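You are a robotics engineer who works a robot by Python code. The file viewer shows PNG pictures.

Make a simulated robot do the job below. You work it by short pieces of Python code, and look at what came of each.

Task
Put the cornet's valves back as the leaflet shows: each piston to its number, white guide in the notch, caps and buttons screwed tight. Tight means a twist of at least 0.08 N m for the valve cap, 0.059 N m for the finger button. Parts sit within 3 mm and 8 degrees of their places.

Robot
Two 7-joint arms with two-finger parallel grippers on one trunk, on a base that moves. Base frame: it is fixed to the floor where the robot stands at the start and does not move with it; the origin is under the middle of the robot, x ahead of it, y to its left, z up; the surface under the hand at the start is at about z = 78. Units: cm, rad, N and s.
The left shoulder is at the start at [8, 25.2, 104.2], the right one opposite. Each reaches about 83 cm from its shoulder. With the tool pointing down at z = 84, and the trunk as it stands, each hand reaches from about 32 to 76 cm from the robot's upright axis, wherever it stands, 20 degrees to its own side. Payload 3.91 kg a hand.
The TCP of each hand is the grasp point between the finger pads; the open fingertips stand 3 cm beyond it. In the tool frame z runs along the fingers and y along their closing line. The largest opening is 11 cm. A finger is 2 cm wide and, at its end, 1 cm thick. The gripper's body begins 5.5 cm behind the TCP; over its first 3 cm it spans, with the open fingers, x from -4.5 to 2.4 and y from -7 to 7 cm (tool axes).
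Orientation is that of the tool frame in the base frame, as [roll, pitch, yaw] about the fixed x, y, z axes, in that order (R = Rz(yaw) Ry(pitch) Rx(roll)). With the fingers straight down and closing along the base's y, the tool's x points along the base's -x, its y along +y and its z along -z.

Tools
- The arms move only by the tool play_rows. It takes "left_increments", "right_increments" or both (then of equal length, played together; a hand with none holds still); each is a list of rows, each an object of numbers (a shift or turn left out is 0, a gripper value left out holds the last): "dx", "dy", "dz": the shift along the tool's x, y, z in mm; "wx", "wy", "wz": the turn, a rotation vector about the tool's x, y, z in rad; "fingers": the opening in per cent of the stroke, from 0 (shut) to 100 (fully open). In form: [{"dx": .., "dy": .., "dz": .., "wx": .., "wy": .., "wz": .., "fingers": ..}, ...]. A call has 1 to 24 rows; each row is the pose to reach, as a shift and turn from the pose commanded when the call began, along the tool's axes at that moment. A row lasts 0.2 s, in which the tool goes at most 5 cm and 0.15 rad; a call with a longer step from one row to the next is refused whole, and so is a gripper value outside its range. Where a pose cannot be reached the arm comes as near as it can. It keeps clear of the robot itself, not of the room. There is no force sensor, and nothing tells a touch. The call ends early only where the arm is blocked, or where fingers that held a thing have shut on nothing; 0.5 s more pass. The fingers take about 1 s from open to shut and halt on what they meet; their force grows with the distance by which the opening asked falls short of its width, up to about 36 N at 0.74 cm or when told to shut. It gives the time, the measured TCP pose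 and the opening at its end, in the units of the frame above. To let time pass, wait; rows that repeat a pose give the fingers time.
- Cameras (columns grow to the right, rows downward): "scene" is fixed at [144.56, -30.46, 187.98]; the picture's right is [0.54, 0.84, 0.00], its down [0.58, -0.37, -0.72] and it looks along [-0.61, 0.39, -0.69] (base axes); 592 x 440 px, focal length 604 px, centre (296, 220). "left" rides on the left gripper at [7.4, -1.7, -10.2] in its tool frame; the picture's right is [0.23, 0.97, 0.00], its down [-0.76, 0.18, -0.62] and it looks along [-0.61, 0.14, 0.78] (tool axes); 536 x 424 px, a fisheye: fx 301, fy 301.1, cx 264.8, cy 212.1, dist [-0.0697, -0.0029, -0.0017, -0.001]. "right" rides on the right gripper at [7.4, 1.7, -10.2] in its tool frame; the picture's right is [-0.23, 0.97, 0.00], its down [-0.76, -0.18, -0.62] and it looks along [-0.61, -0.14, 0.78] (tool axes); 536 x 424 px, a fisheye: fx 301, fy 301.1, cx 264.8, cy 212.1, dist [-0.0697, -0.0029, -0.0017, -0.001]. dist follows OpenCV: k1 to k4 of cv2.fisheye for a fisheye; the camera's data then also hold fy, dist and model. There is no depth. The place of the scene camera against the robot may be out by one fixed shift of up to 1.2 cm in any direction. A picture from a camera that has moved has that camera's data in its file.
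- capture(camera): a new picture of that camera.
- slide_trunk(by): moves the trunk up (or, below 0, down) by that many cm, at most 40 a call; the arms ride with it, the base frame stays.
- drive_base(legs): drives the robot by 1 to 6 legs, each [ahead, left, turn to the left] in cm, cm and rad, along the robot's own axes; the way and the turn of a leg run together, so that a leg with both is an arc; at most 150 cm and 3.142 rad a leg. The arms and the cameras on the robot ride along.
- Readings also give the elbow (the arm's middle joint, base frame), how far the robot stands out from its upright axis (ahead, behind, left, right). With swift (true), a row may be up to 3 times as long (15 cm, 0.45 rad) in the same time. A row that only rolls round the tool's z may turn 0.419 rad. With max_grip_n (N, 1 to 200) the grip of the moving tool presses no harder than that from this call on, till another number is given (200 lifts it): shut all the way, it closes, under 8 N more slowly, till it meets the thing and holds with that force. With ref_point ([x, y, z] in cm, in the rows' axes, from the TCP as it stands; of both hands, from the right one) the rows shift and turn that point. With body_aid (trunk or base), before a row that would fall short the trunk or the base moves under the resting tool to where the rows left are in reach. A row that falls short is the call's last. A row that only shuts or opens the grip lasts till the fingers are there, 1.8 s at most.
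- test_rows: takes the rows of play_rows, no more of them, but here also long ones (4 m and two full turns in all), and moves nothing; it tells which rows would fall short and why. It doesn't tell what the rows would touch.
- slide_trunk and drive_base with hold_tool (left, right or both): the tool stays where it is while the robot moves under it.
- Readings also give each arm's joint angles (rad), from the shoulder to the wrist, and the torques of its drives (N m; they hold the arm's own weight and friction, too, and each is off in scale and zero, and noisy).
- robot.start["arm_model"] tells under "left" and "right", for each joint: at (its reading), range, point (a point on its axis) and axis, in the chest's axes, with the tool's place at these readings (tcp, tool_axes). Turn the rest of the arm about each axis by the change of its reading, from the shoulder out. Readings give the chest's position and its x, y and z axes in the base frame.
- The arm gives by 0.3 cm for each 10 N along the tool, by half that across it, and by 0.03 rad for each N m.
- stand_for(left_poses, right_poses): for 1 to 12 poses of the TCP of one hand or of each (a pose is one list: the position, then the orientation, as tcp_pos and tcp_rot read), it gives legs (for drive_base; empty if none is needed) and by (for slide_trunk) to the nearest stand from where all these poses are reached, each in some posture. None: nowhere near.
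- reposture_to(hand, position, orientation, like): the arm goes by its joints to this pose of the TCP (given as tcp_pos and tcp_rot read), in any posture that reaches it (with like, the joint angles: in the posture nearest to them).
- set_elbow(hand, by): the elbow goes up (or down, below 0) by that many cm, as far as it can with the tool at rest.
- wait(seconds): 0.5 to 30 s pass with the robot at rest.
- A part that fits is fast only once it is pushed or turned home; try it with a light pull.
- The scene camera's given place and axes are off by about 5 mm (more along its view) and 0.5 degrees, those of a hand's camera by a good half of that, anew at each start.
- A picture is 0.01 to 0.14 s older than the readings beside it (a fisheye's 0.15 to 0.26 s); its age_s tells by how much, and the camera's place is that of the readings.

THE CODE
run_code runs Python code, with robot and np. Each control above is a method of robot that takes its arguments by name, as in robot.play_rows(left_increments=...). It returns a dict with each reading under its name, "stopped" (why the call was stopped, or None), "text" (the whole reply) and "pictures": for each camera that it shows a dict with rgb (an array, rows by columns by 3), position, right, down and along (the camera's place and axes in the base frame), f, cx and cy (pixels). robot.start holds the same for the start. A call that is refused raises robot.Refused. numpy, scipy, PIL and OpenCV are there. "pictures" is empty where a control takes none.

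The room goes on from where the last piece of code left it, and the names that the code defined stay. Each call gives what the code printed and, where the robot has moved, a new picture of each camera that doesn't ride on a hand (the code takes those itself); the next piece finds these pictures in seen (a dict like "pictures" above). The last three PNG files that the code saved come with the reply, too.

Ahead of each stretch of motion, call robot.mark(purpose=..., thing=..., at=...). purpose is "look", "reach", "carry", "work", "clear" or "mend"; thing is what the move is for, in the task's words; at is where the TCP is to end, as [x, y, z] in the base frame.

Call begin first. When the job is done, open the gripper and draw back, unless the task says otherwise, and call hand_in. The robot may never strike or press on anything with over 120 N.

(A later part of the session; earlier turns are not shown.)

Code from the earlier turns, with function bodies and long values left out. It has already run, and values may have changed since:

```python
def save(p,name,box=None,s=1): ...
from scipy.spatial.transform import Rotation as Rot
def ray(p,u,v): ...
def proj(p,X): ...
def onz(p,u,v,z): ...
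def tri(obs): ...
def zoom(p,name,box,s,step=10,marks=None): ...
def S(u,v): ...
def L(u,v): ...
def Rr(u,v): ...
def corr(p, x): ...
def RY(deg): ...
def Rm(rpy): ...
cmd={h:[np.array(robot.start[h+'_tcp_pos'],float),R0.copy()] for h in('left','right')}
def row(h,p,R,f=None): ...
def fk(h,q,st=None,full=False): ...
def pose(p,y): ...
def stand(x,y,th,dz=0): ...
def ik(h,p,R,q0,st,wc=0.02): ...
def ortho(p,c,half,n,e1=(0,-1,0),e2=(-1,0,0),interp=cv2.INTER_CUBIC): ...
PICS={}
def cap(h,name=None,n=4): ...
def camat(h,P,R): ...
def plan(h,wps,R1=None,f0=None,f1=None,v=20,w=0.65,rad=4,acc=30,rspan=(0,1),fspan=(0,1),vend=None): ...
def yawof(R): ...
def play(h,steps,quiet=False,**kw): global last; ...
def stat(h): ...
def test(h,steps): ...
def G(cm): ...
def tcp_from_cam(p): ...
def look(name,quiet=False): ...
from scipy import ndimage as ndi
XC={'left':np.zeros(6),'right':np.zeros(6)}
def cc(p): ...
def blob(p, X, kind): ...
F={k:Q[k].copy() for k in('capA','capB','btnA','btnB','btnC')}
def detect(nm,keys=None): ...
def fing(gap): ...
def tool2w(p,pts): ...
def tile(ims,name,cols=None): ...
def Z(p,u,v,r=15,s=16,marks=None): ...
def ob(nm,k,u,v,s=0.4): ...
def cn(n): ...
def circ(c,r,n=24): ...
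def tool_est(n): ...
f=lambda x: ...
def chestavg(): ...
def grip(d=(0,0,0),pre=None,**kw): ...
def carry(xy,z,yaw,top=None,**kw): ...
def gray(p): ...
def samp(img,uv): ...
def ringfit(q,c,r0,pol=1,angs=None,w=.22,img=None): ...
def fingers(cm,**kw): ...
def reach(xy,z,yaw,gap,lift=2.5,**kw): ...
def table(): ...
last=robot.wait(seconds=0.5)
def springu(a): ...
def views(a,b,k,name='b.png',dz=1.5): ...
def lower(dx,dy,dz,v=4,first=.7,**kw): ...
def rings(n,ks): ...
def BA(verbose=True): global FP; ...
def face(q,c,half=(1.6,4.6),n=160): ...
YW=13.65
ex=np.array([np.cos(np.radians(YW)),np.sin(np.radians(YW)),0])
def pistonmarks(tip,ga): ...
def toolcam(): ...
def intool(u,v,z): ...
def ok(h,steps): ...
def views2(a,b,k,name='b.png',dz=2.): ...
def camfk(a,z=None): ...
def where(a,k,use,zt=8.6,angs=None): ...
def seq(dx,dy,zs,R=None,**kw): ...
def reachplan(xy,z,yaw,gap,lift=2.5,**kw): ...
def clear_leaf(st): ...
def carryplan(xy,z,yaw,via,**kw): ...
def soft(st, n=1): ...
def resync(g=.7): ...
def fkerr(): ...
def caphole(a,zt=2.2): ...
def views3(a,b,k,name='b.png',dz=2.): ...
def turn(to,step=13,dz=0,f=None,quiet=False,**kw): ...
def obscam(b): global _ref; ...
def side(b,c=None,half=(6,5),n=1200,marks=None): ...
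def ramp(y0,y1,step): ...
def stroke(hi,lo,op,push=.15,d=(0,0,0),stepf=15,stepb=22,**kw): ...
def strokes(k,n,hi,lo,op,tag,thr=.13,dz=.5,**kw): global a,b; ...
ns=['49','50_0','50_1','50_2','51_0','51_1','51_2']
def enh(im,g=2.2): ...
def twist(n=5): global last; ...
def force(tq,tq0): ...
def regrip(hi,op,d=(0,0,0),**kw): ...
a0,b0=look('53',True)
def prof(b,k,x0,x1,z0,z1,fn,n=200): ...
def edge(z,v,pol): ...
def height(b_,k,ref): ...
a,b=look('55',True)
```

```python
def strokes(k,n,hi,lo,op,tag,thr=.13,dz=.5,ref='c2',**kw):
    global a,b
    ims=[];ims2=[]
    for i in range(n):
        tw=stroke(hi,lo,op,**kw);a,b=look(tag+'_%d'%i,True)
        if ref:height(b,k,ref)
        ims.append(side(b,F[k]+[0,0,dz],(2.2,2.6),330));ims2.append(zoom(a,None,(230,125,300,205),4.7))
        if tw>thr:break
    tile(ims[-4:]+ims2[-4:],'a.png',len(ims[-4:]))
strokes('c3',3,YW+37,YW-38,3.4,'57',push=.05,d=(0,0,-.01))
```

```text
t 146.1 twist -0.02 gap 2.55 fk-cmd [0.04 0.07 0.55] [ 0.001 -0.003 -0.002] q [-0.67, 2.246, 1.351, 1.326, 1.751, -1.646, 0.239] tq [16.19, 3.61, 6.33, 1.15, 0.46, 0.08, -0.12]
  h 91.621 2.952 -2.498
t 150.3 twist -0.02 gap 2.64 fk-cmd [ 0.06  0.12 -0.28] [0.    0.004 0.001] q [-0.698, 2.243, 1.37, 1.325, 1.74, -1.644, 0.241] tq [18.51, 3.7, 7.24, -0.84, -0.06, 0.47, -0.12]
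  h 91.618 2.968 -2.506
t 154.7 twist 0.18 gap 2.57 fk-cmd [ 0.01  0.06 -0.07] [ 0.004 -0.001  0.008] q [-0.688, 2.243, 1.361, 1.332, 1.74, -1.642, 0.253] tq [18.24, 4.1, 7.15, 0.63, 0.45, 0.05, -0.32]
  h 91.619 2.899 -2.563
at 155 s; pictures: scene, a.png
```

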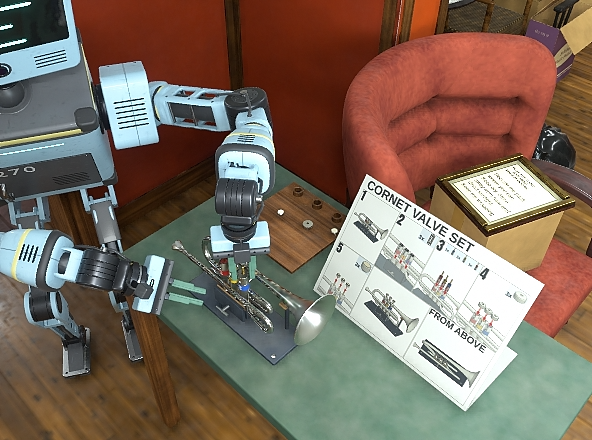

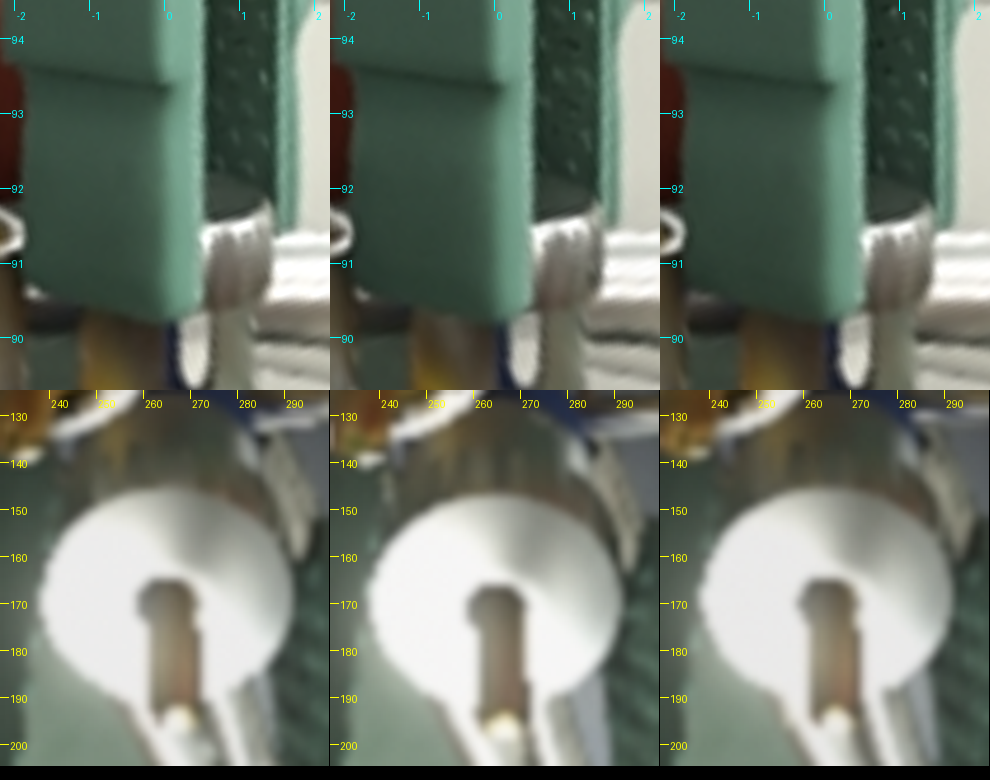

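```python
twist(3)
```

```text
twist [0.06 0.08 0.06] mean 0.072 [17.64  3.86  7.69  0.83  0.54  0.08 -0.21]
at 156 s; pictures: scene
```

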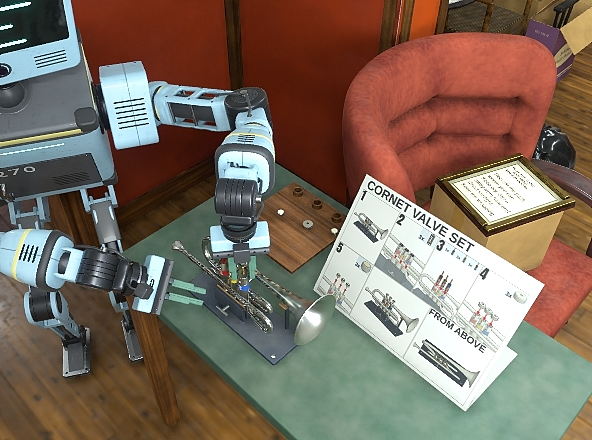

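```python
play('left',[(cmd['left'][0],RY(YW-40.8),None)]);twist(2)
```

```text
t 156.7 cmd [70.44  4.9  94.11] -27.2 err [-0.04  0.08 -0.05] rot [ 0.001 -0.001  0.008] gap 2.57 
  q [-0.688, 2.244, 1.361, 1.328, 1.742, -1.642, 0.201] tq [18.27, 3.22, 7.58, 0.41, 0.0, 0.18, -0.31]
twist [0.12 0.12] mean 0.120 [17.7   3.36  7.28 -0.32 -0.06 -0.03 -0.26]
at 158 s; pictures: scene
```

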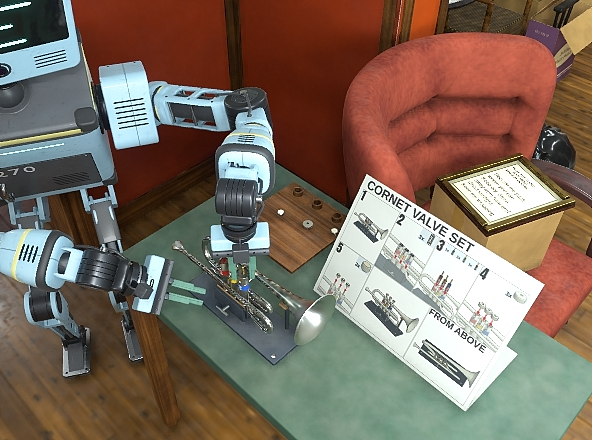

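```python
p0,R=cmd['left']
play('left',[(p0,R,G(3.2)),(p0,RY(YW-33),None),(p0,RY(YW-22),None),(p0,RY(YW-20),None),(p0,RY(YW-20),0)])
play('left',[(p0,RY(YW-24),None),(p0,RY(YW-28),None)]);twist(2)
```

```text
t 159.8 cmd [70.44  4.9  94.11] -6.4 err [-0.06 -0.01  0.12] rot [ 0.001 -0.001  0.004] gap 2.63 
  q [-0.707, 2.241, 1.386, 1.332, 1.73, -1.649, 0.564] tq [17.15, 3.86, 7.53, 0.18, 0.47, -0.01, -0.16]
t 160.6 cmd [70.44  4.9  94.11] -14.4 err [ 0.05  0.11 -0.1 ] rot [ 0.002 -0.     0.01 ] gap 2.64 
  q [-0.705, 2.243, 1.382, 1.328, 1.73, -1.649, 0.429] tq [18.03, 3.42, 7.48, 0.75, 0.44, -0.03, -0.31]
twist [0.18 0.1 ] mean 0.135 [17.74  3.88  7.7   0.77  0.52  0.02 -0.27]
at 162 s; pictures: scene
```

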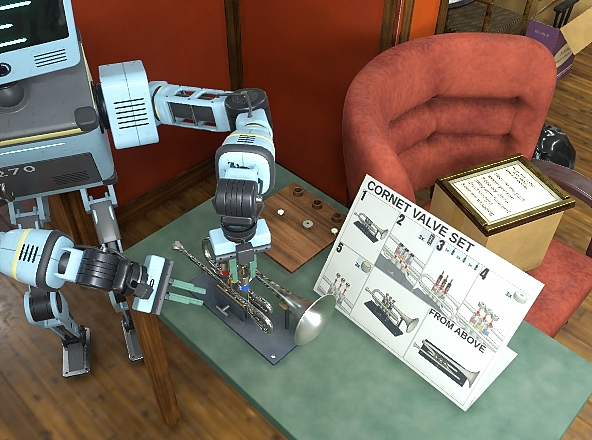

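```python
def chestavg(): return last
def camfk(a,z=None):
    s=a['st'];P,R=fk('left',s['left_joint angles'],s);Pc,Rc=tcp_from_cam(a)
    R=Rot.from_matrix([R,Rm(s['left_tcp_rot']),Rc]).mean().as_matrix()
    P=.5*P+.25*Pc+.25*np.array(s['left_tcp_pos'])
    q=corr(camat('left',P,R),XC['left']);q['rgb']=a['rgb'];return q,P,R
def goto_part(k,thing,op,z,gap,yaw=YW,lift=5.5,via=None,tag='x',prev='valve cap'):
    global a,b
    robot.mark(purpose='clear',thing=prev,at=cmd['left'][0].round(1).tolist())
    fingers(op)
    a,b=look(tag+'a',True);q,P,R=camfk(a);resync(.6);cmd['left'][0]=P.copy()
    xy=F[k][:2];p=cmd['left'][0]
    st=soft(plan('left',[p+[0,0,lift]]+(via or [])+[[*xy,95],[*xy,z]],RY(yaw),rad=[1.3]+[7]*len(via or [])+[7],f1=G(gap),fspan=(.2,1),rspan=(.15,.85)))
    print('leaf',clear_leaf(st));assert clear_leaf(st)>2.5 and ok('left',st)
    robot.mark(purpose='reach',thing=thing,at=[*xy.round(1),82.4])
    play('left',st)
    a,b=look(tag);q,P,R=camfk(a);print(P)
    side(b,F['c2']+[0,0,1.5],(5,3.5),1000).save('c.png')
    zoom(a,'a.png',(205,100,325,205),7,marks=proj(q,circ(F[k]-[0,0,.1],1.3 if k[0]=='c' else .85)))
goto_part('capB','valve cap',3.4,84.6,4.2,tag='60')
q,P,R=camfk(a);c=caphole(a,P[2]-80.15)
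```

```text
t 162.6 cmd [70.44  4.9  94.11] -14.4 err [0.   0.06 0.05] rot [ 0.003 -0.001 -0.001] gap 3.44 
  q [-0.705, 2.243, 1.382, 1.332, 1.73, -1.648, 0.421] tq [17.9, 1.99, 7.37, -0.59, -0.04, 0.03, -0.15]
leaf 8.077047500338036
t 166.1 cmd [54.92 31.41 84.6 ] 13.7 err [-0.09  0.03 -0.05] rot [-0.004 -0.003 -0.001] gap 4.26 
  q [-0.55, 1.438, 1.173, 1.693, 1.52, -1.609, 0.489] tq [5.98, 7.17, 7.53, 1.03, -0.1, 0.04, -0.23]
camTCP-cmd [ 0.05  0.11 -0.08] [-0.001 -0.003  0.002] obs [ 70.   -14.42  98.18] [-0.244  0.654 -0.716]
[54.868 31.456 84.489]
hole 265.71 146.51 [0.177 0.018 4.339] 0.292 0.004
at 166 s; pictures: scene, c.png, a.png
```

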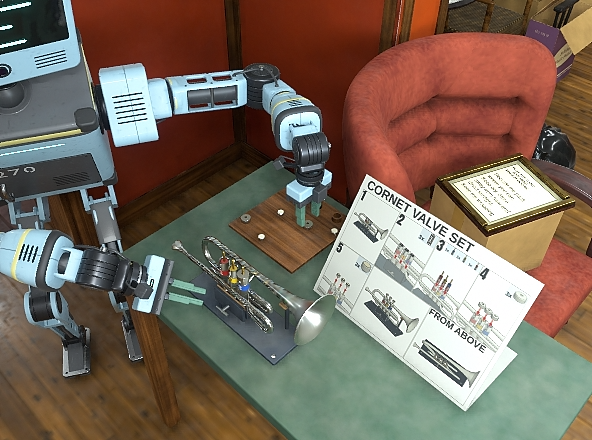

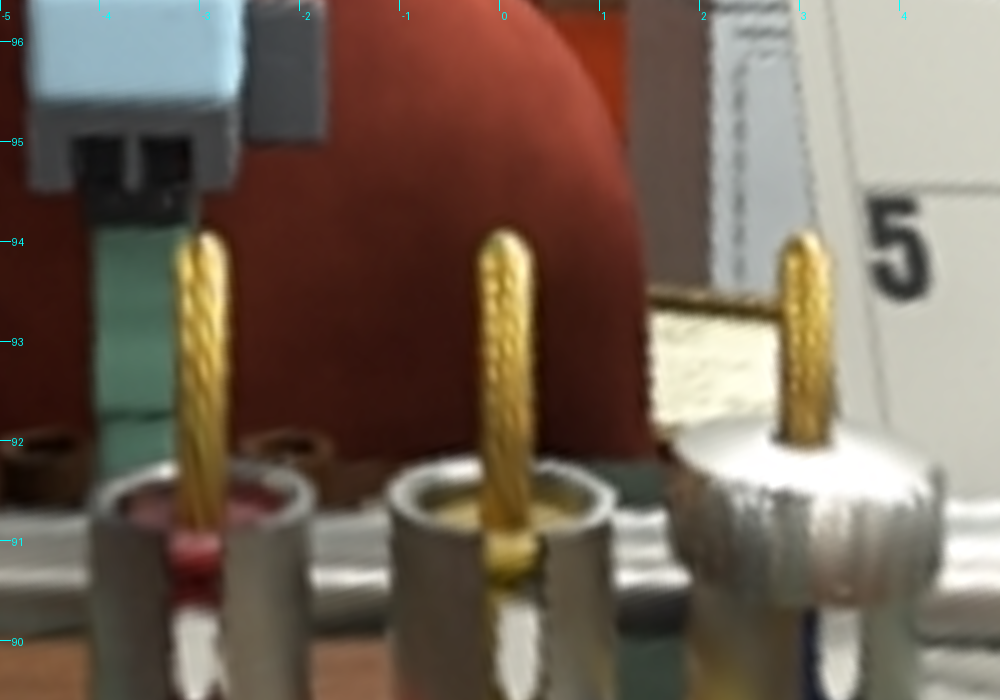

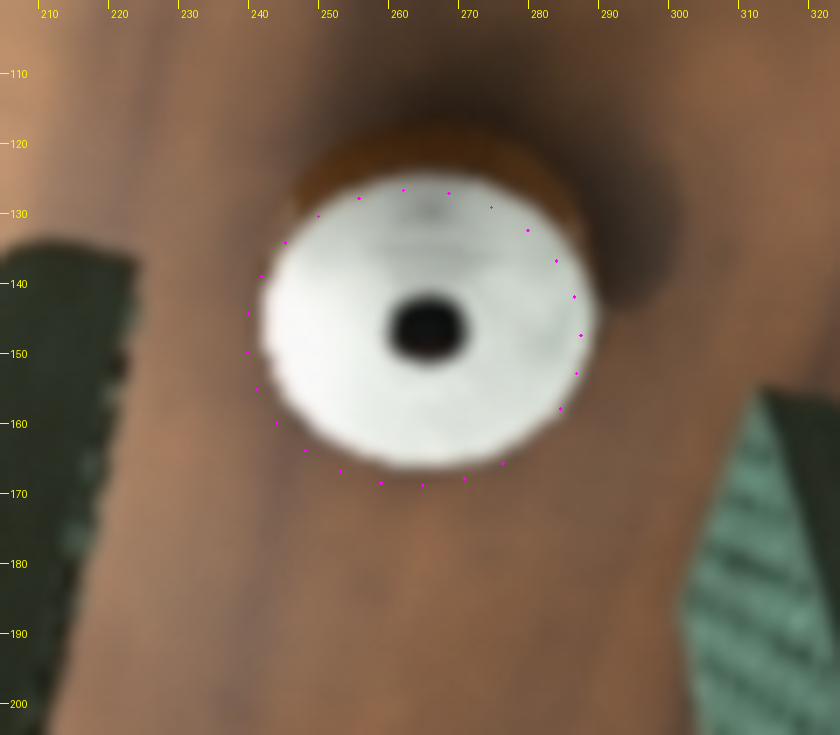

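```python
def pickcap(c,P,k,tag,yaw):
    global a,b
    d=cmd['left'][1]@[c[0]-.05,c[1],0];resync(.5)
    play('left',soft(plan('left',[cmd['left'][0]+d+[0,0,82.35-P[2]]],RY(YW),v=6,acc=12,f1=G(3.6))))
    a,b=look(tag+'a');c=caphole(a);assert np.abs(c[:2]).max()<.25
    grip(max_grip_n=12);assert 2.3<last['left_finger_gap']<2.8
    a,b=look(tag+'b',True);c=caphole(a,2.1)
    xy=F[k][:2]-(RY(yaw)@[c[0],0,0])[:2]+[.03,-.06];p=cmd['left'][0]
    st=soft(plan('left',[[p[0],p[1],96.5],[*xy,100.6],[*xy,98.05]],RY(yaw),rad=[8,1.5],rspan=(.15,.85),acc=22));assert ok('left',st) and clear_leaf(st)>3.5
    robot.mark(purpose='carry',thing='valve cap',at=[*F[k][:2].round(1),94.2])
    play('left',st)
    a,b=look(tag);fkerr();views3(a,b,k)
pickcap(c,P,'c1','61',YW+37)
```

```text
t 167.4 cmd [54.8  31.4  82.46] 13.7 err [-0.18  0.   -0.11] rot [-0.002 -0.003 -0.001] gap 3.64 
  q [-0.567, 1.431, 1.127, 1.698, 1.513, -1.548, 0.492] tq [5.99, 6.56, 8.06, 1.19, -0.11, 0.06, -0.1]
camTCP-cmd [ 0.01  0.01 -0.13] [-0.004 -0.002  0.001] obs [ 70.   -14.42  98.17] [-0.244  0.654 -0.716]
hole 264.31 170.19 [-0.054 -0.01   2.2  ] 0.293 0.005
t 168.6 cmd [54.8  31.4  82.46] 13.7 err [-0.16 -0.02 -0.11] rot [0.002 0.003 0.003] gap 2.66 
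  q [-0.567, 1.436, 1.126, 1.696, 1.511, -1.552, 0.494] tq [5.87, 7.09, 7.68, 0.85, -0.01, -0.01, -0.07]
hole 263.76 172.56 [-0.135 -0.015  2.1  ] 0.294 0.004
t 172.4 cmd [64.55  3.4  98.05] 50.6 err [-0.02  0.19 -0.1 ] rot [ 0.004  0.004 -0.002] gap 2.66 
  q [-0.604, 2.154, 1.405, 1.587, 1.784, -1.73, 1.73] tq [16.61, 3.08, 7.18, -0.24, -0.1, 0.09, -0.16]
camTCP-cmd [-0.02  0.02 -0.01] [ 0.002  0.006 -0.003] obs [ 70.   -14.42  98.17] [-0.244  0.654 -0.716]
fk [64.57  3.39 97.95] fk-cmd [ 0.02 -0.01 -0.1 ] [ 0.005  0.005 -0.002]
at 172 s; pictures: scene, b.png
```

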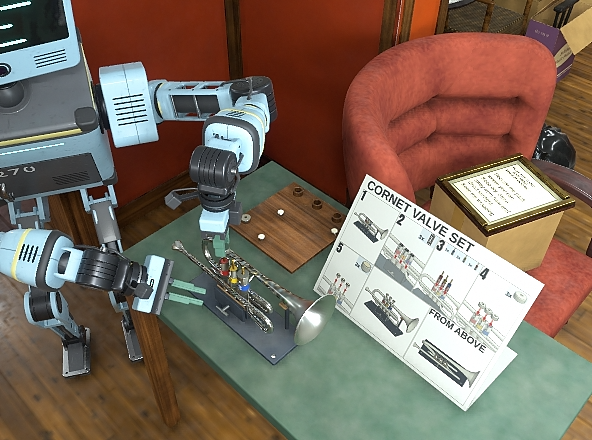

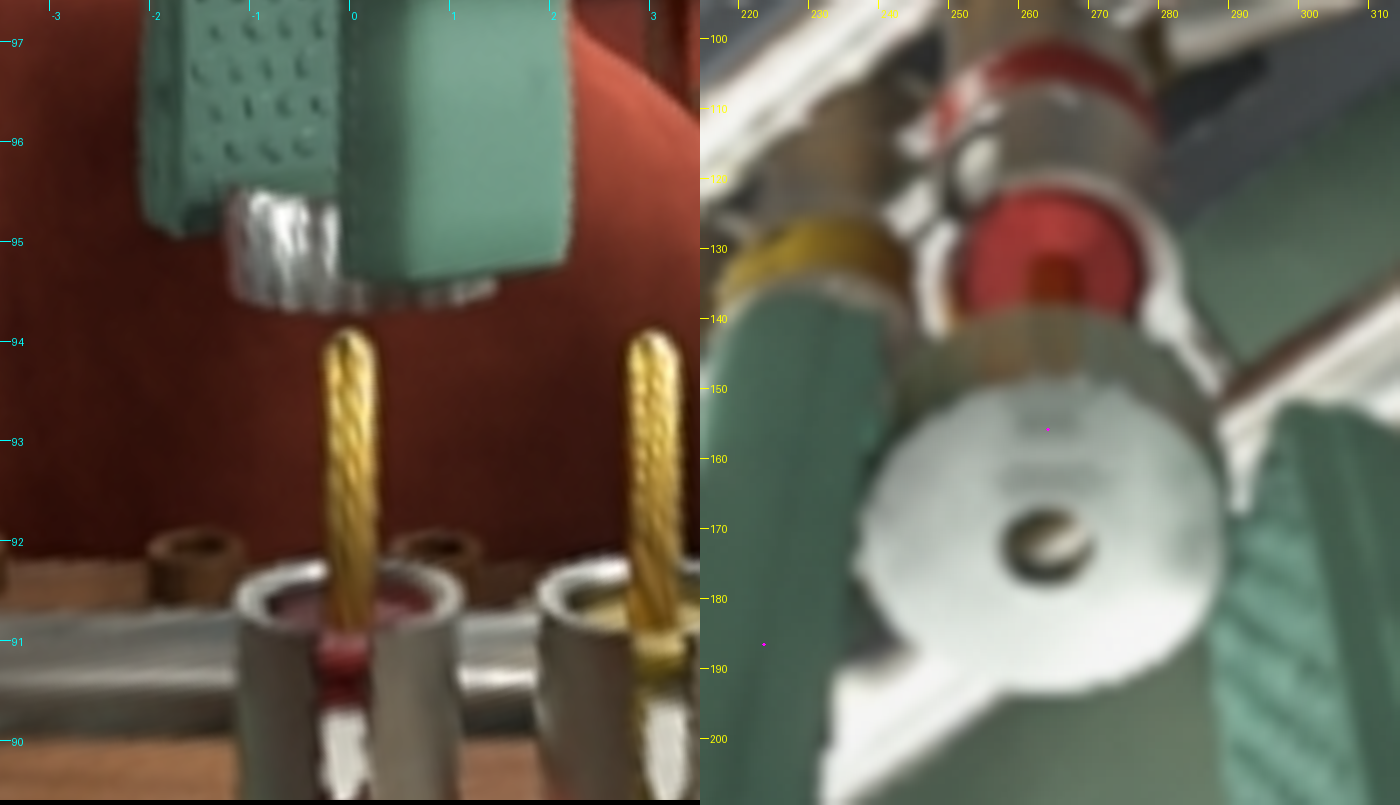

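```python
resync(.5)
seq(-.11,.01,[.2,.5,.85,1.2,1.5,1.8,2.1,2.3,2.35],R=RY(YW+37))
a,b=look('62');fkerr();views3(a,b,'c1')
```

```text
t 174.2 cmd [64.44  3.39 95.7 ] 50.6 err [-0.1   0.11 -0.08] rot [-0.001 -0.004  0.008] gap 2.66 
  q [-0.628, 2.131, 1.381, 1.628, 1.763, -1.672, 1.751] tq [15.43, 2.95, 7.4, -0.62, -0.08, 0.02, -0.11]
camTCP-cmd [-0.02  0.13  0.02] [-0.002 -0.003  0.006] obs [ 70.   -14.43  98.17] [-0.244  0.654 -0.716]
fk [64.42  3.44 95.73] fk-cmd [-0.02  0.05  0.03] [-0.001 -0.006  0.008]
at 174 s; pictures: scene, b.png
```

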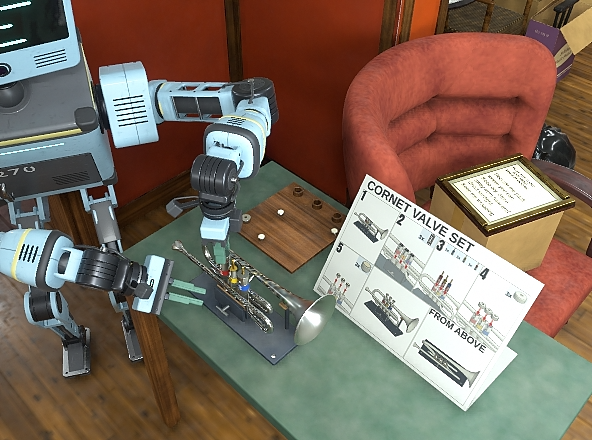

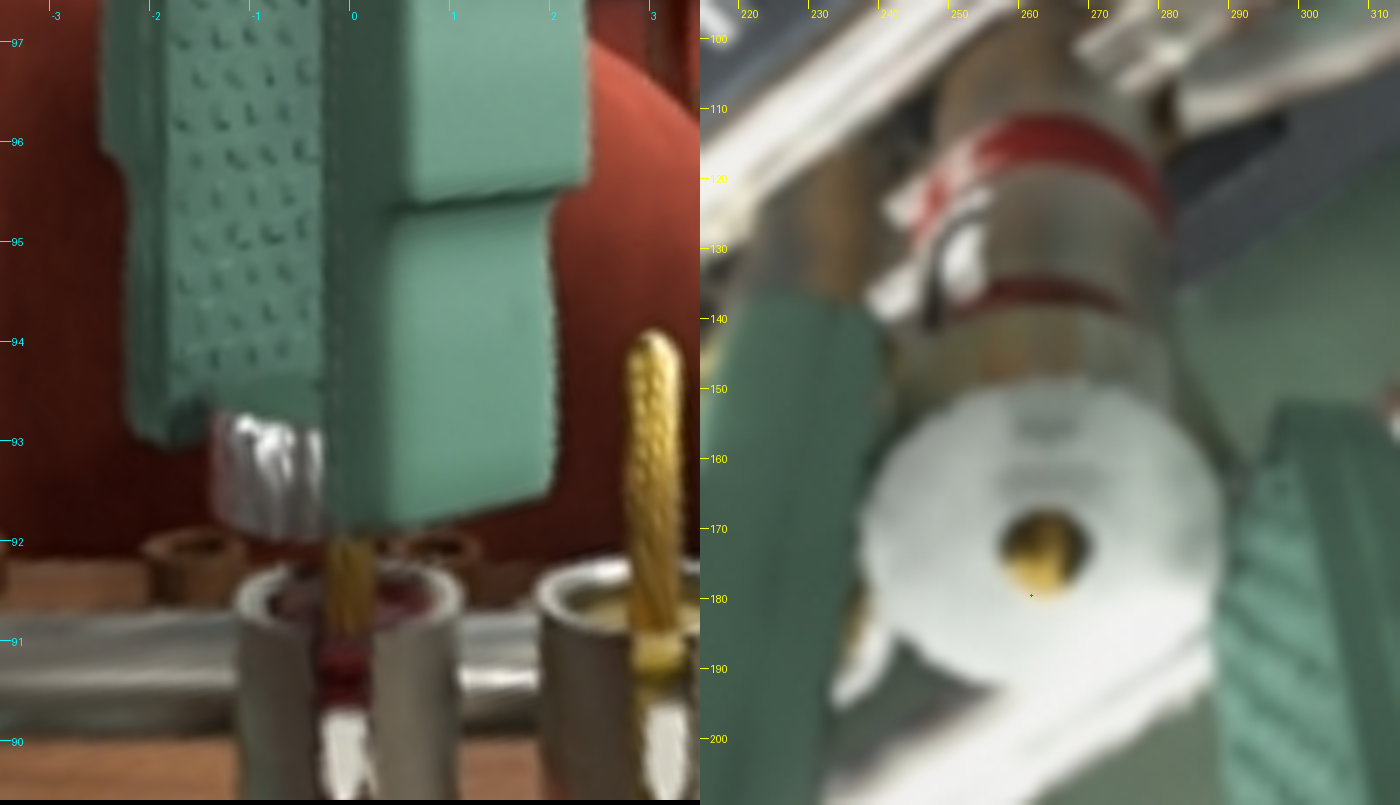

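```python
resync(.4);TQ1=np.array(last['left_joint torques'])
seq(.04,-.02,[.3,.6,.9,1.1,1.3,1.45,1.5],R=RY(YW+37))
print(force(last['left_joint torques'],TQ1)*100)
a,b=look('63');fkerr();views3(a,b,'c1',dz=1)
```

```text
t 175.7 cmd [64.48  3.38 94.2 ] 50.6 err [-0.14  0.03  0.4 ] rot [ 0.003 -0.    -0.002] gap 2.66 
  q [-0.644, 2.135, 1.367, 1.628, 1.756, -1.651, 1.744] tq [13.84, 3.02, 6.07, 0.09, 0.08, 0.13, -0.12]
[-0.312 -0.856 -4.033]
camTCP-cmd [0.05 0.08 0.33] [ 0.002 -0.001 -0.001] obs [ 69.96 -14.43  98.2 ] [-0.244  0.654 -0.716]
fk [64.52  3.3  94.59] fk-cmd [ 0.04 -0.08  0.39] [ 0.003 -0.    -0.   ]
at 176 s; pictures: scene, b.png
```

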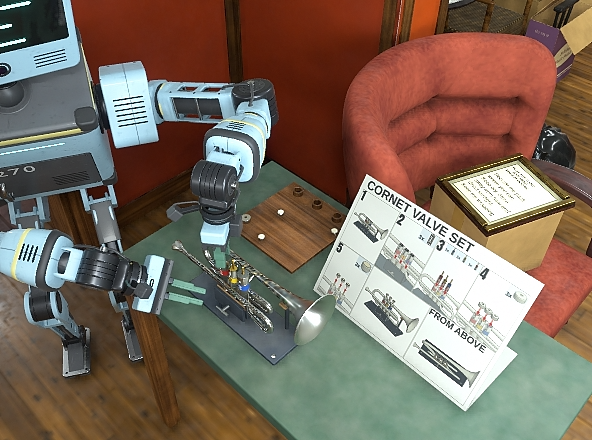

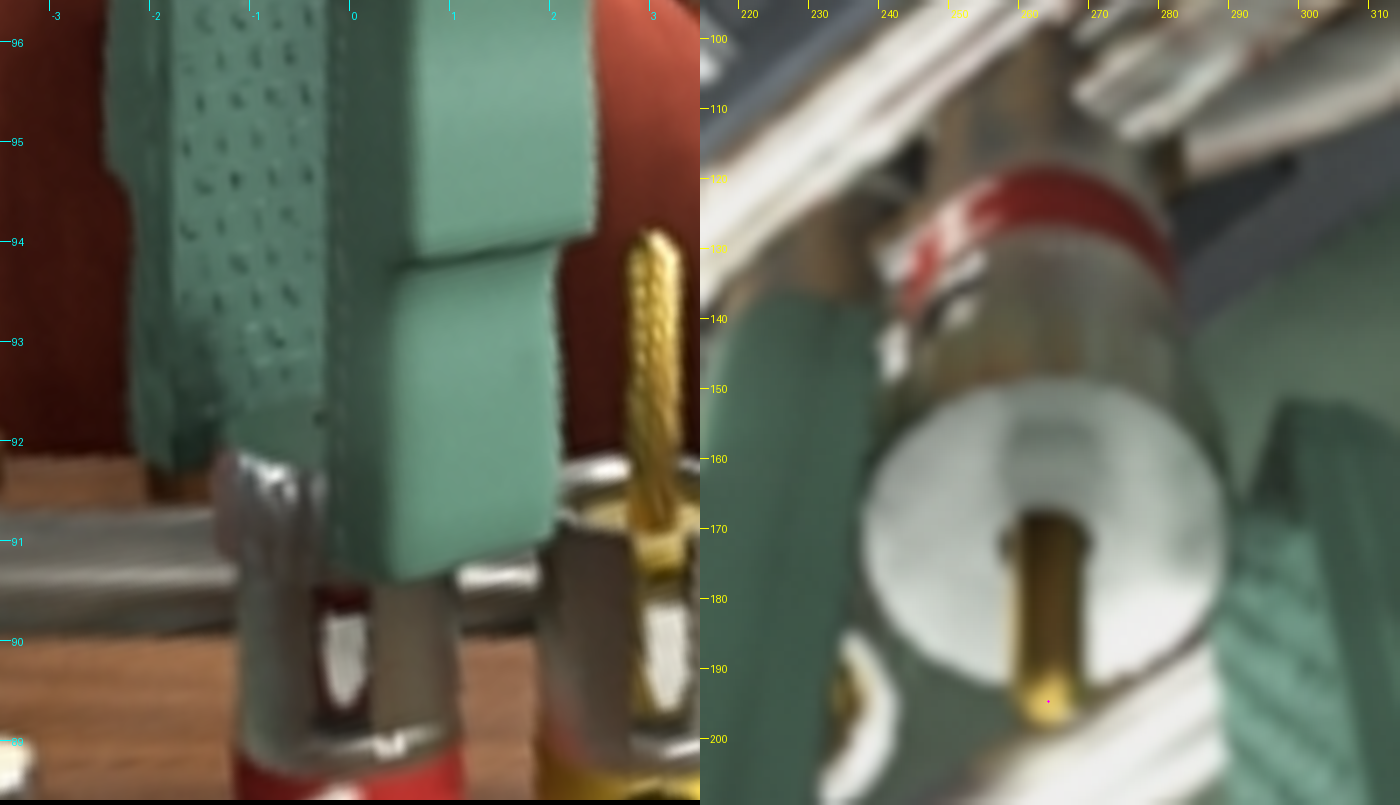

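```python
def first_stroke(xoff,lo):
    p,R=cmd['left'];c=p+R@[xoff,0,0]
    play('left',[(c-RY(y)@[xoff,0,0],RY(y),None) for y in ramp(yawof(R),lo,8.2)])
    return c-cmd['left'][0]
robot.mark(purpose='work',thing='valve cap',at=cmd['left'][0].round(1).tolist())
d=first_stroke(-.19,YW-38);a,b=look('64',True);height(b,'c1','c2')
strokes('c1',1,YW+38,YW-38,3.4,'65',d=d,push=.15)
strokes('c1',4,YW+38,YW-38,3.4,'66',d=(0,0,-.01),push=.06)
```

```text
t 178.3 cmd [64.43  3.6  94.2 ] -24.4 err [-0.09 -0.02  0.16] rot [-0.002 -0.     0.002] gap 2.65 
  q [-0.698, 2.119, 1.44, 1.635, 1.728, -1.677, 0.438] tq [13.94, 2.97, 6.8, 0.44, 0.01, -0.03, -0.21]
  h 91.889 3.119 -2.223
t 183.1 twist 0.02 gap 2.59 fk-cmd [0.03 0.03 0.14] [0.004 0.003 0.004] q [-0.679, 2.129, 1.415, 1.621, 1.738, -1.674, 0.433] tq [15.21, 4.09, 6.48, -0.16, -0.27, 0.47, -0.16]
  h 91.858 3.078 -2.281
t 187.8 twist 0.07 gap 2.66 fk-cmd [-0.03  0.05 -0.02] [ 0.     0.003 -0.001] q [-0.684, 2.128, 1.414, 1.623, 1.738, -1.667, 0.429] tq [15.25, 2.69, 6.48, 0.14, -0.1, 0.01, -0.21]
  h 91.853 3.049 -2.315
t 192.4 twist 0.02 gap 2.58 fk-cmd [ 0.04 -0.   -0.08] [0.001 0.003 0.002] q [-0.695, 2.126, 1.435, 1.625, 1.731, -1.677, 0.435] tq [15.78, 2.88, 7.4, -0.64, -0.05, 0.02, -0.16]
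  h 91.853 3.024 -2.319
t 197.0 twist -0.02 gap 2.62 fk-cmd [ 0.01  0.12 -0.08] [ 0.002 -0.     0.003] q [-0.705, 2.126, 1.435, 1.628, 1.724, -1.67, 0.438] tq [15.79, 3.37, 7.81, 0.52, 0.49, 0.05, -0.12]
  h 91.822 3.018 -2.307
t 201.6 twist 0.04 gap 2.61 fk-cmd [ 0.06  0.03 -0.15] [ 0.     0.009 -0.004] q [-0.674, 2.131, 1.4, 1.618, 1.747, -1.665, 0.422] tq [16.65, 4.23, 7.5, -0.72, -0.16, 0.55, -0.17]
  h 91.82 3.041 -2.314
at 202 s; pictures: scene, a.png
```

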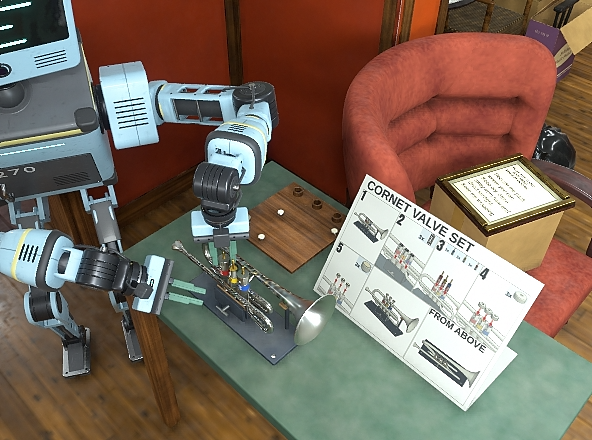

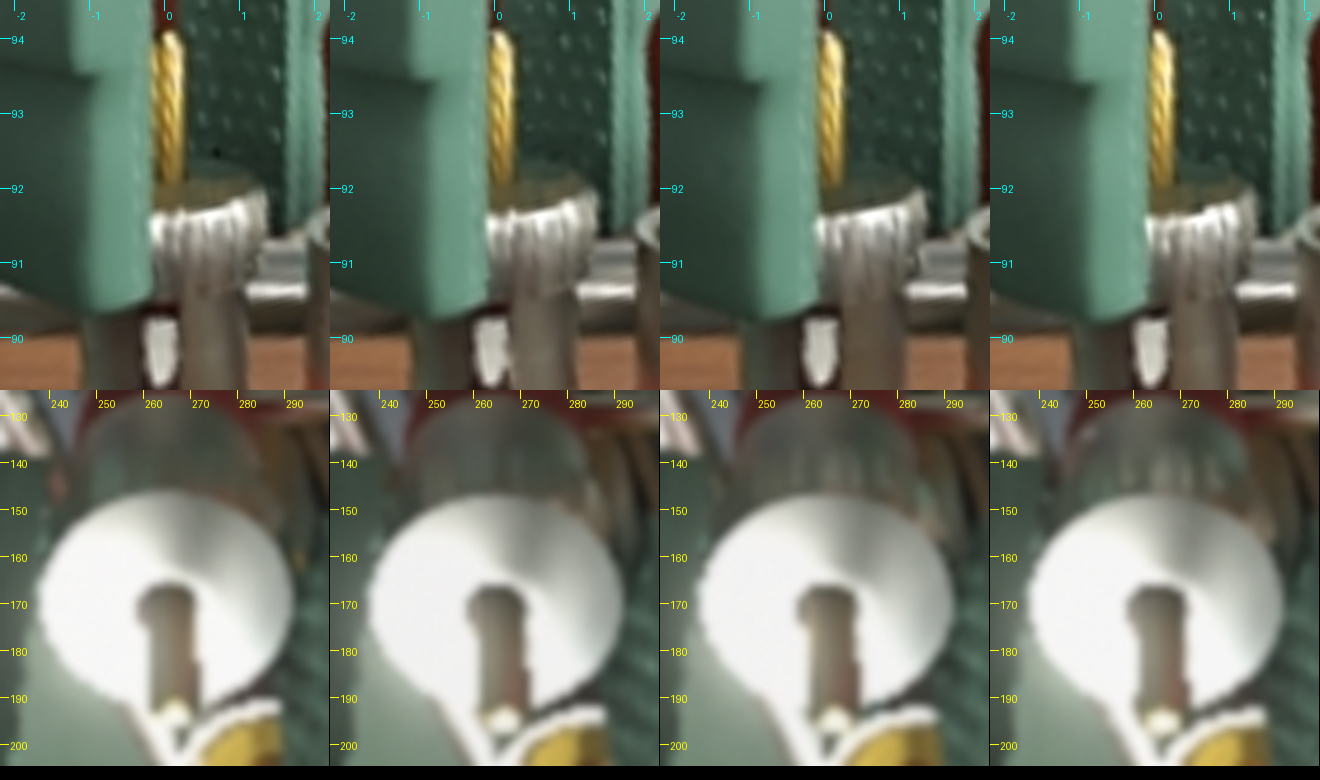

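```python
strokes('c1',7,YW+38,YW-38,3.4,'67',d=(0,0,-.015),push=.05,thr=.105,max_grip_n=24)
```

```text
t 206.1 twist 0.04 gap 2.6 fk-cmd [-0.04 -0.03 -0.09] [ 0.001  0.005 -0.002] q [-0.695, 2.128, 1.424, 1.623, 1.733, -1.669, 0.429] tq [15.55, 2.27, 7.66, -0.58, -0.08, 0.08, -0.18]
  h 91.822 2.989 -2.35
t 210.3 twist 0.07 gap 2.59 fk-cmd [ 0.08  0.14 -0.12] [0.003 0.002 0.006] q [-0.698, 2.126, 1.436, 1.625, 1.728, -1.677, 0.438] tq [16.51, 2.94, 7.29, 0.31, -0.2, 0.02, -0.2]
  h 91.82 2.969 -2.361
t 214.7 twist 0.10 gap 2.63 fk-cmd [-0.07  0.13 -0.09] [0.001 0.002 0.001] q [-0.679, 2.126, 1.407, 1.628, 1.738, -1.663, 0.433] tq [16.33, 4.07, 8.11, -0.18, -0.14, 0.48, -0.24]
  h 91.741 2.975 -2.386
t 219.1 twist -0.07 gap 2.62 fk-cmd [ 0.05  0.11 -0.11] [-0.     0.005  0.006] q [-0.688, 2.129, 1.419, 1.62, 1.737, -1.669, 0.435] tq [16.64, 3.49, 8.0, -0.62, -0.26, 0.13, -0.07]
  h 91.743 2.911 -2.429
t 223.5 twist 0.04 gap 2.62 fk-cmd [ 0.04 -0.06  0.02] [ 0.001  0.002 -0.002] q [-0.71, 2.128, 1.442, 1.623, 1.724, -1.674, 0.431] tq [16.21, 2.84, 7.54, -0.48, -0.08, -0.11, -0.17]
  h 91.74 2.912 -2.43
t 227.8 twist 0.14 gap 2.59 fk-cmd [-0.08  0.01 -0.11] [-0.002 -0.001  0.005] q [-0.674, 2.122, 1.4, 1.632, 1.74, -1.655, 0.436] tq [15.36, 3.25, 7.2, -0.53, -0.04, -0.27, -0.27]
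  h 91.738 2.907 -2.433
at 228 s; pictures: scene, a.png
```

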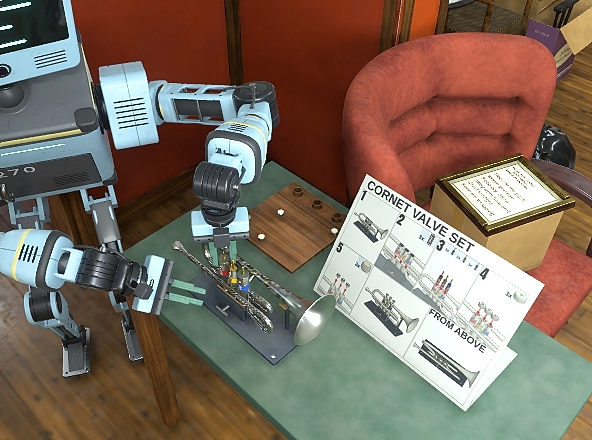

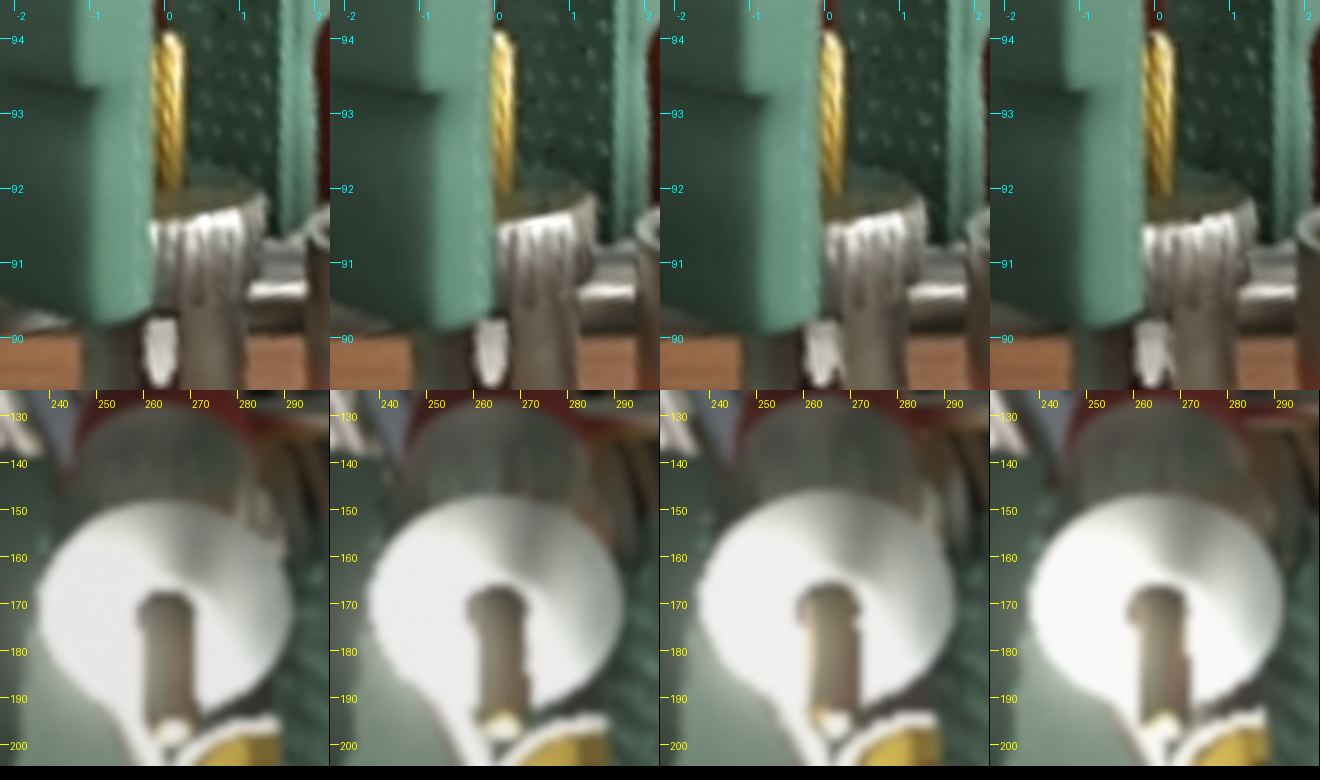

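```python
def nip(op,back=20,fw=12,n=2):
    p0,R=cmd['left'];y=yawof(R)
    play('left',[(p0,R,G(op)),(p0,RY(y+back*.4),None),(p0,RY(y+back*.9),None),(p0,RY(y+back),None),(p0,RY(y+back),0),(p0,RY(y+back-fw/2),None),(p0,RY(y+back-fw),None)])
    print('now %.2f'%(-(last['left_joint torques'][6]+.135)));return twist(n)
nip(3.2)
```

```text
t 230.4 cmd [64.6   3.52 94.07] -16.4 err [-0.01  0.12 -0.11] rot [0.003 0.001 0.007] gap 2.63 
  q [-0.668, 2.129, 1.401, 1.623, 1.744, -1.665, 0.578] tq [15.82, 3.09, 7.69, 0.27, 0.05, 0.24, -0.24]
now 0.10
twist [0.08 0.12] mean 0.105 [16.14  3.62  8.06 -0.58 -0.06  0.23 -0.24]
at 231 s; pictures: scene
```

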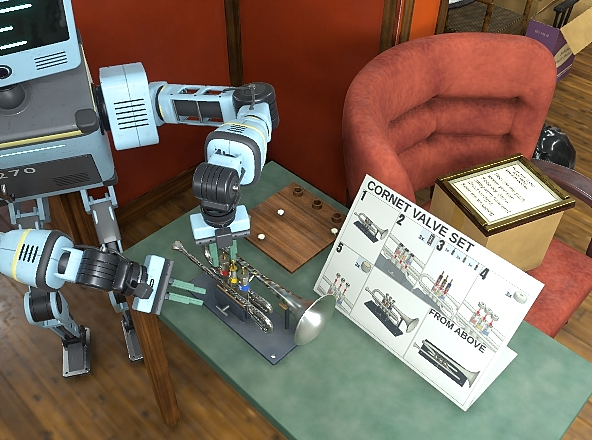

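```python
a0,b0=look('68',True)
play('left',[(cmd['left'][0],RY(YW-34.5),None)]);twist(1);a1,b1=look('69',True)
play('left',[(cmd['left'][0],RY(YW-39),None)]);twist(2);a,b=look('70',True)
tile([side(x,F['c1']+[0,0,0]+.5*ex,(1.2,.8),720) for x in(b0,b1,b)],'a.png',1)
```

```text
t 231.9 cmd [64.6   3.52 94.07] -20.9 err [ 0.01  0.11 -0.12] rot [-0.002  0.007  0.004] gap 2.59 
  q [-0.667, 2.129, 1.4, 1.62, 1.747, -1.665, 0.492] tq [16.28, 3.08, 7.83, 0.45, -0.18, -0.17, -0.24]
twist [0.01] mean 0.005 [15.6   2.83  8.05 -0.2  -0.05 -0.1  -0.14]
t 233.0 cmd [64.6   3.52 94.07] -25.3 err [ 0.04  0.1  -0.12] rot [-0.002  0.005  0.01 ] gap 2.58 
  q [-0.665, 2.131, 1.398, 1.62, 1.747, -1.663, 0.421] tq [15.57, 2.88, 7.36, -0.64, 0.04, 0.01, -0.41]
twist [0.26 0.22] mean 0.245 [15.32  3.03  7.61 -0.48 -0.01 -0.1  -0.38]
at 234 s; pictures: scene, a.png
```

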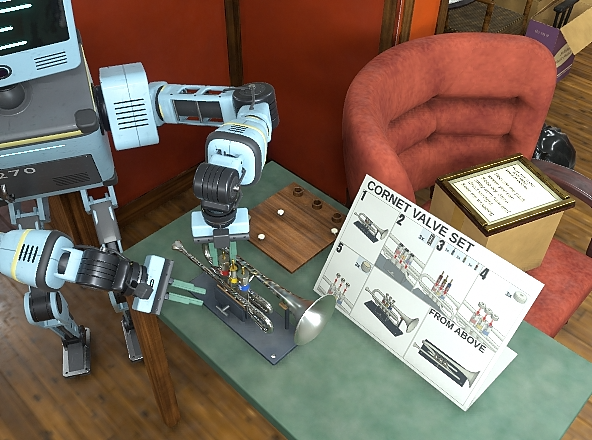

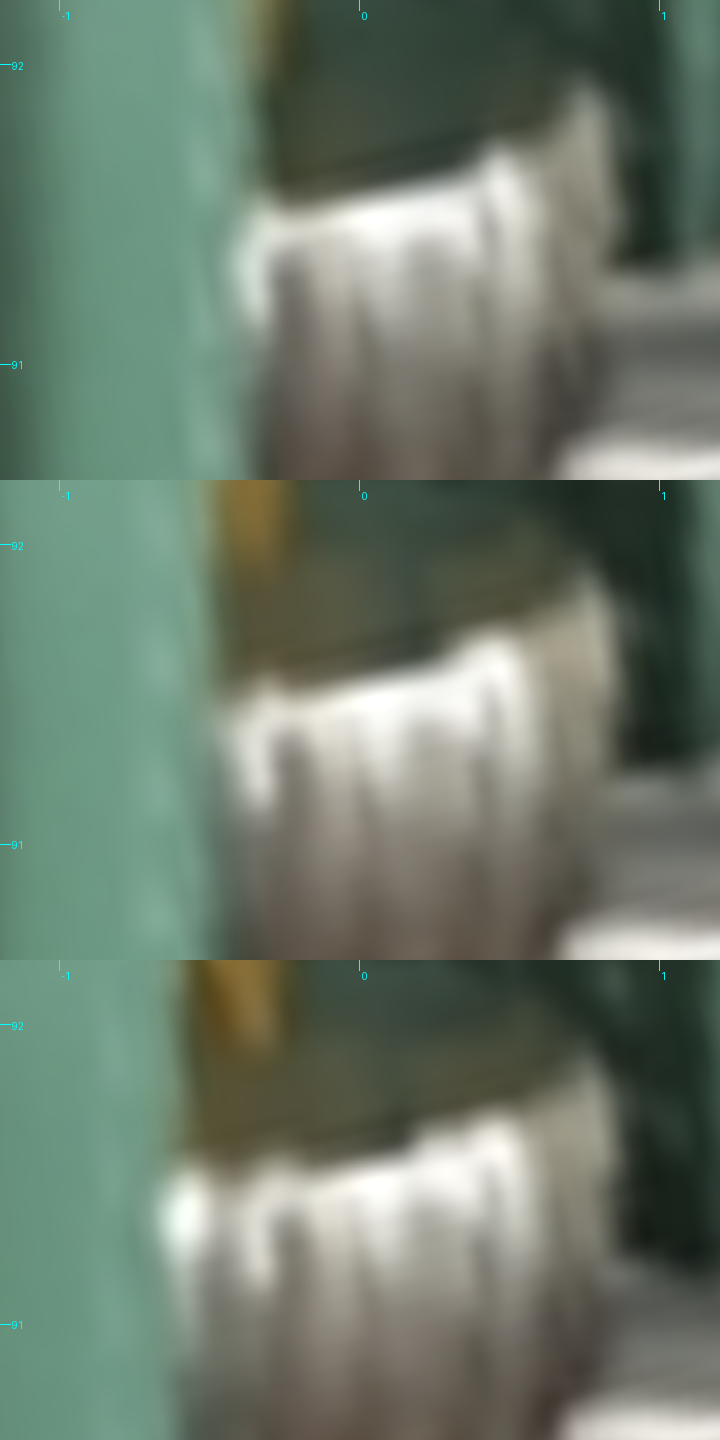

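```python
goto_part('capA','valve cap',3.3,84.6,4.2,tag='71')
q,P,R=camfk(a);c=caphole(a,P[2]-80.1)
```

```text
t 234.6 cmd [64.6   3.52 94.07] -25.3 err [-0.01  0.13 -0.12] rot [-0.002  0.006 -0.   ] gap 3.29 
  q [-0.667, 2.129, 1.398, 1.62, 1.751, -1.663, 0.408] tq [15.69, 3.58, 7.76, -0.67, -0.13, 0.03, -0.2]
leaf 20.63784319209393
t 237.8 cmd [44.74 19.1  84.6 ] 13.7 err [ 0.13 -0.04  0.01] rot [-0.001  0.001  0.   ] gap 4.19 
  q [-0.665, 1.293, 1.29, 2.3, 1.524, -1.649, 0.953] tq [3.61, 3.88, 6.21, 1.83, -0.18, 0.09, -0.13]
camTCP-cmd [ 0.02 -0.06 -0.04] [ 0.001 -0.     0.001] obs [ 70.   -14.43  98.16] [-0.244  0.654 -0.716]
[44.788 19.107 84.59 ]
hole 266.42 149.14 [-0.042  0.11   4.49 ] 0.294 0.005
at 238 s; pictures: scene, c.png, a.png
```

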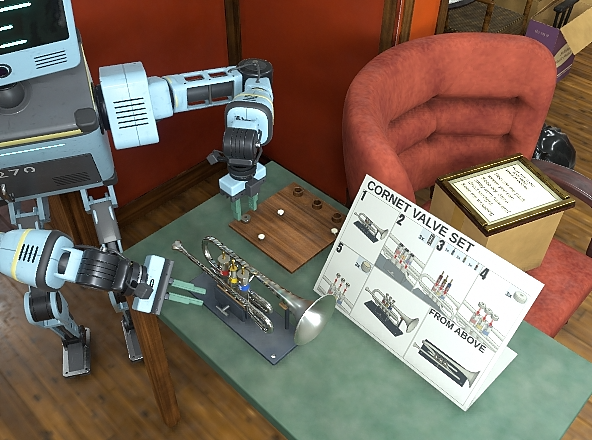

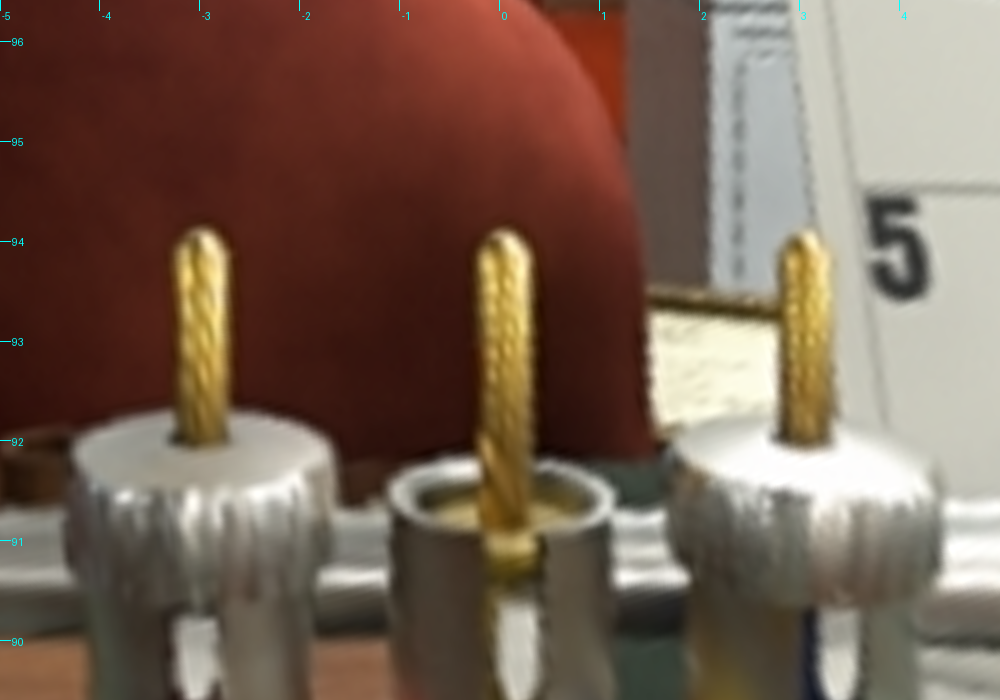

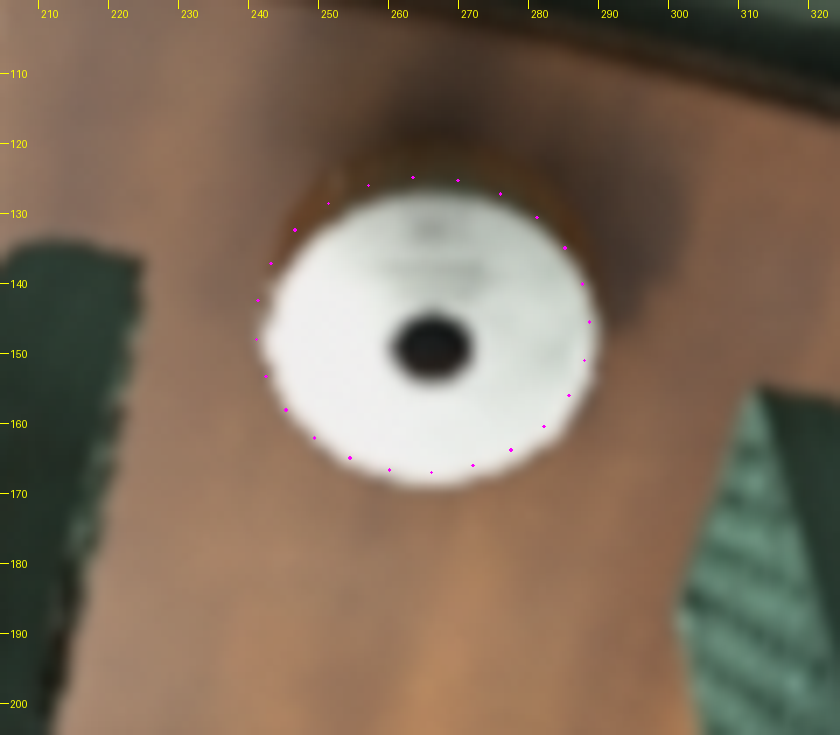

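```python
pickcap(c,P,'c2','72',YW+29)
```

```text
t 239.1 cmd [44.8  19.23 82.36] 13.7 err [0.04 0.1  0.11] rot [-0.    -0.001  0.   ] gap 3.57 
  q [-0.684, 1.288, 1.23, 2.293, 1.475, -1.588, 0.942] tq [2.47, 4.32, 6.4, 1.51, -0.18, 0.13, -0.07]
camTCP-cmd [-0.07 -0.08  0.16] [-0.001 -0.001  0.   ] obs [ 70.   -14.43  98.17] [-0.244  0.654 -0.716]
hole 263.94 165.75 [ 0.179 -0.082  2.2  ] 0.293 0.004
t 240.1 cmd [44.8  19.23 82.36] 13.7 err [0.04 0.09 0.1 ] rot [-0.    -0.001  0.   ] gap 2.69 
  q [-0.684, 1.29, 1.23, 2.293, 1.475, -1.588, 0.944] tq [3.26, 4.34, 6.85, 1.69, -0.1, -0.02, -0.15]
hole 265.3 167.0 [ 0.175 -0.012  2.1  ] 0.295 0.003
t 243.6 cmd [67.67  4.33 98.05] 42.6 err [ 0.   -0.05  0.03] rot [ 0.002  0.    -0.005] gap 2.64 
  q [-0.644, 2.206, 1.436, 1.431, 1.752, -1.742, 1.489] tq [16.53, 2.89, 7.47, 0.15, -0.12, 0.09, -0.08]
camTCP-cmd [0.19 0.07 0.09] [-0.     0.002 -0.005] obs [ 70.   -14.43  98.17] [-0.244  0.654 -0.716]
fk [67.75  4.36 98.13] fk-cmd [0.08 0.03 0.08] [ 0.001  0.    -0.003]
at 244 s; pictures: scene, b.png
```

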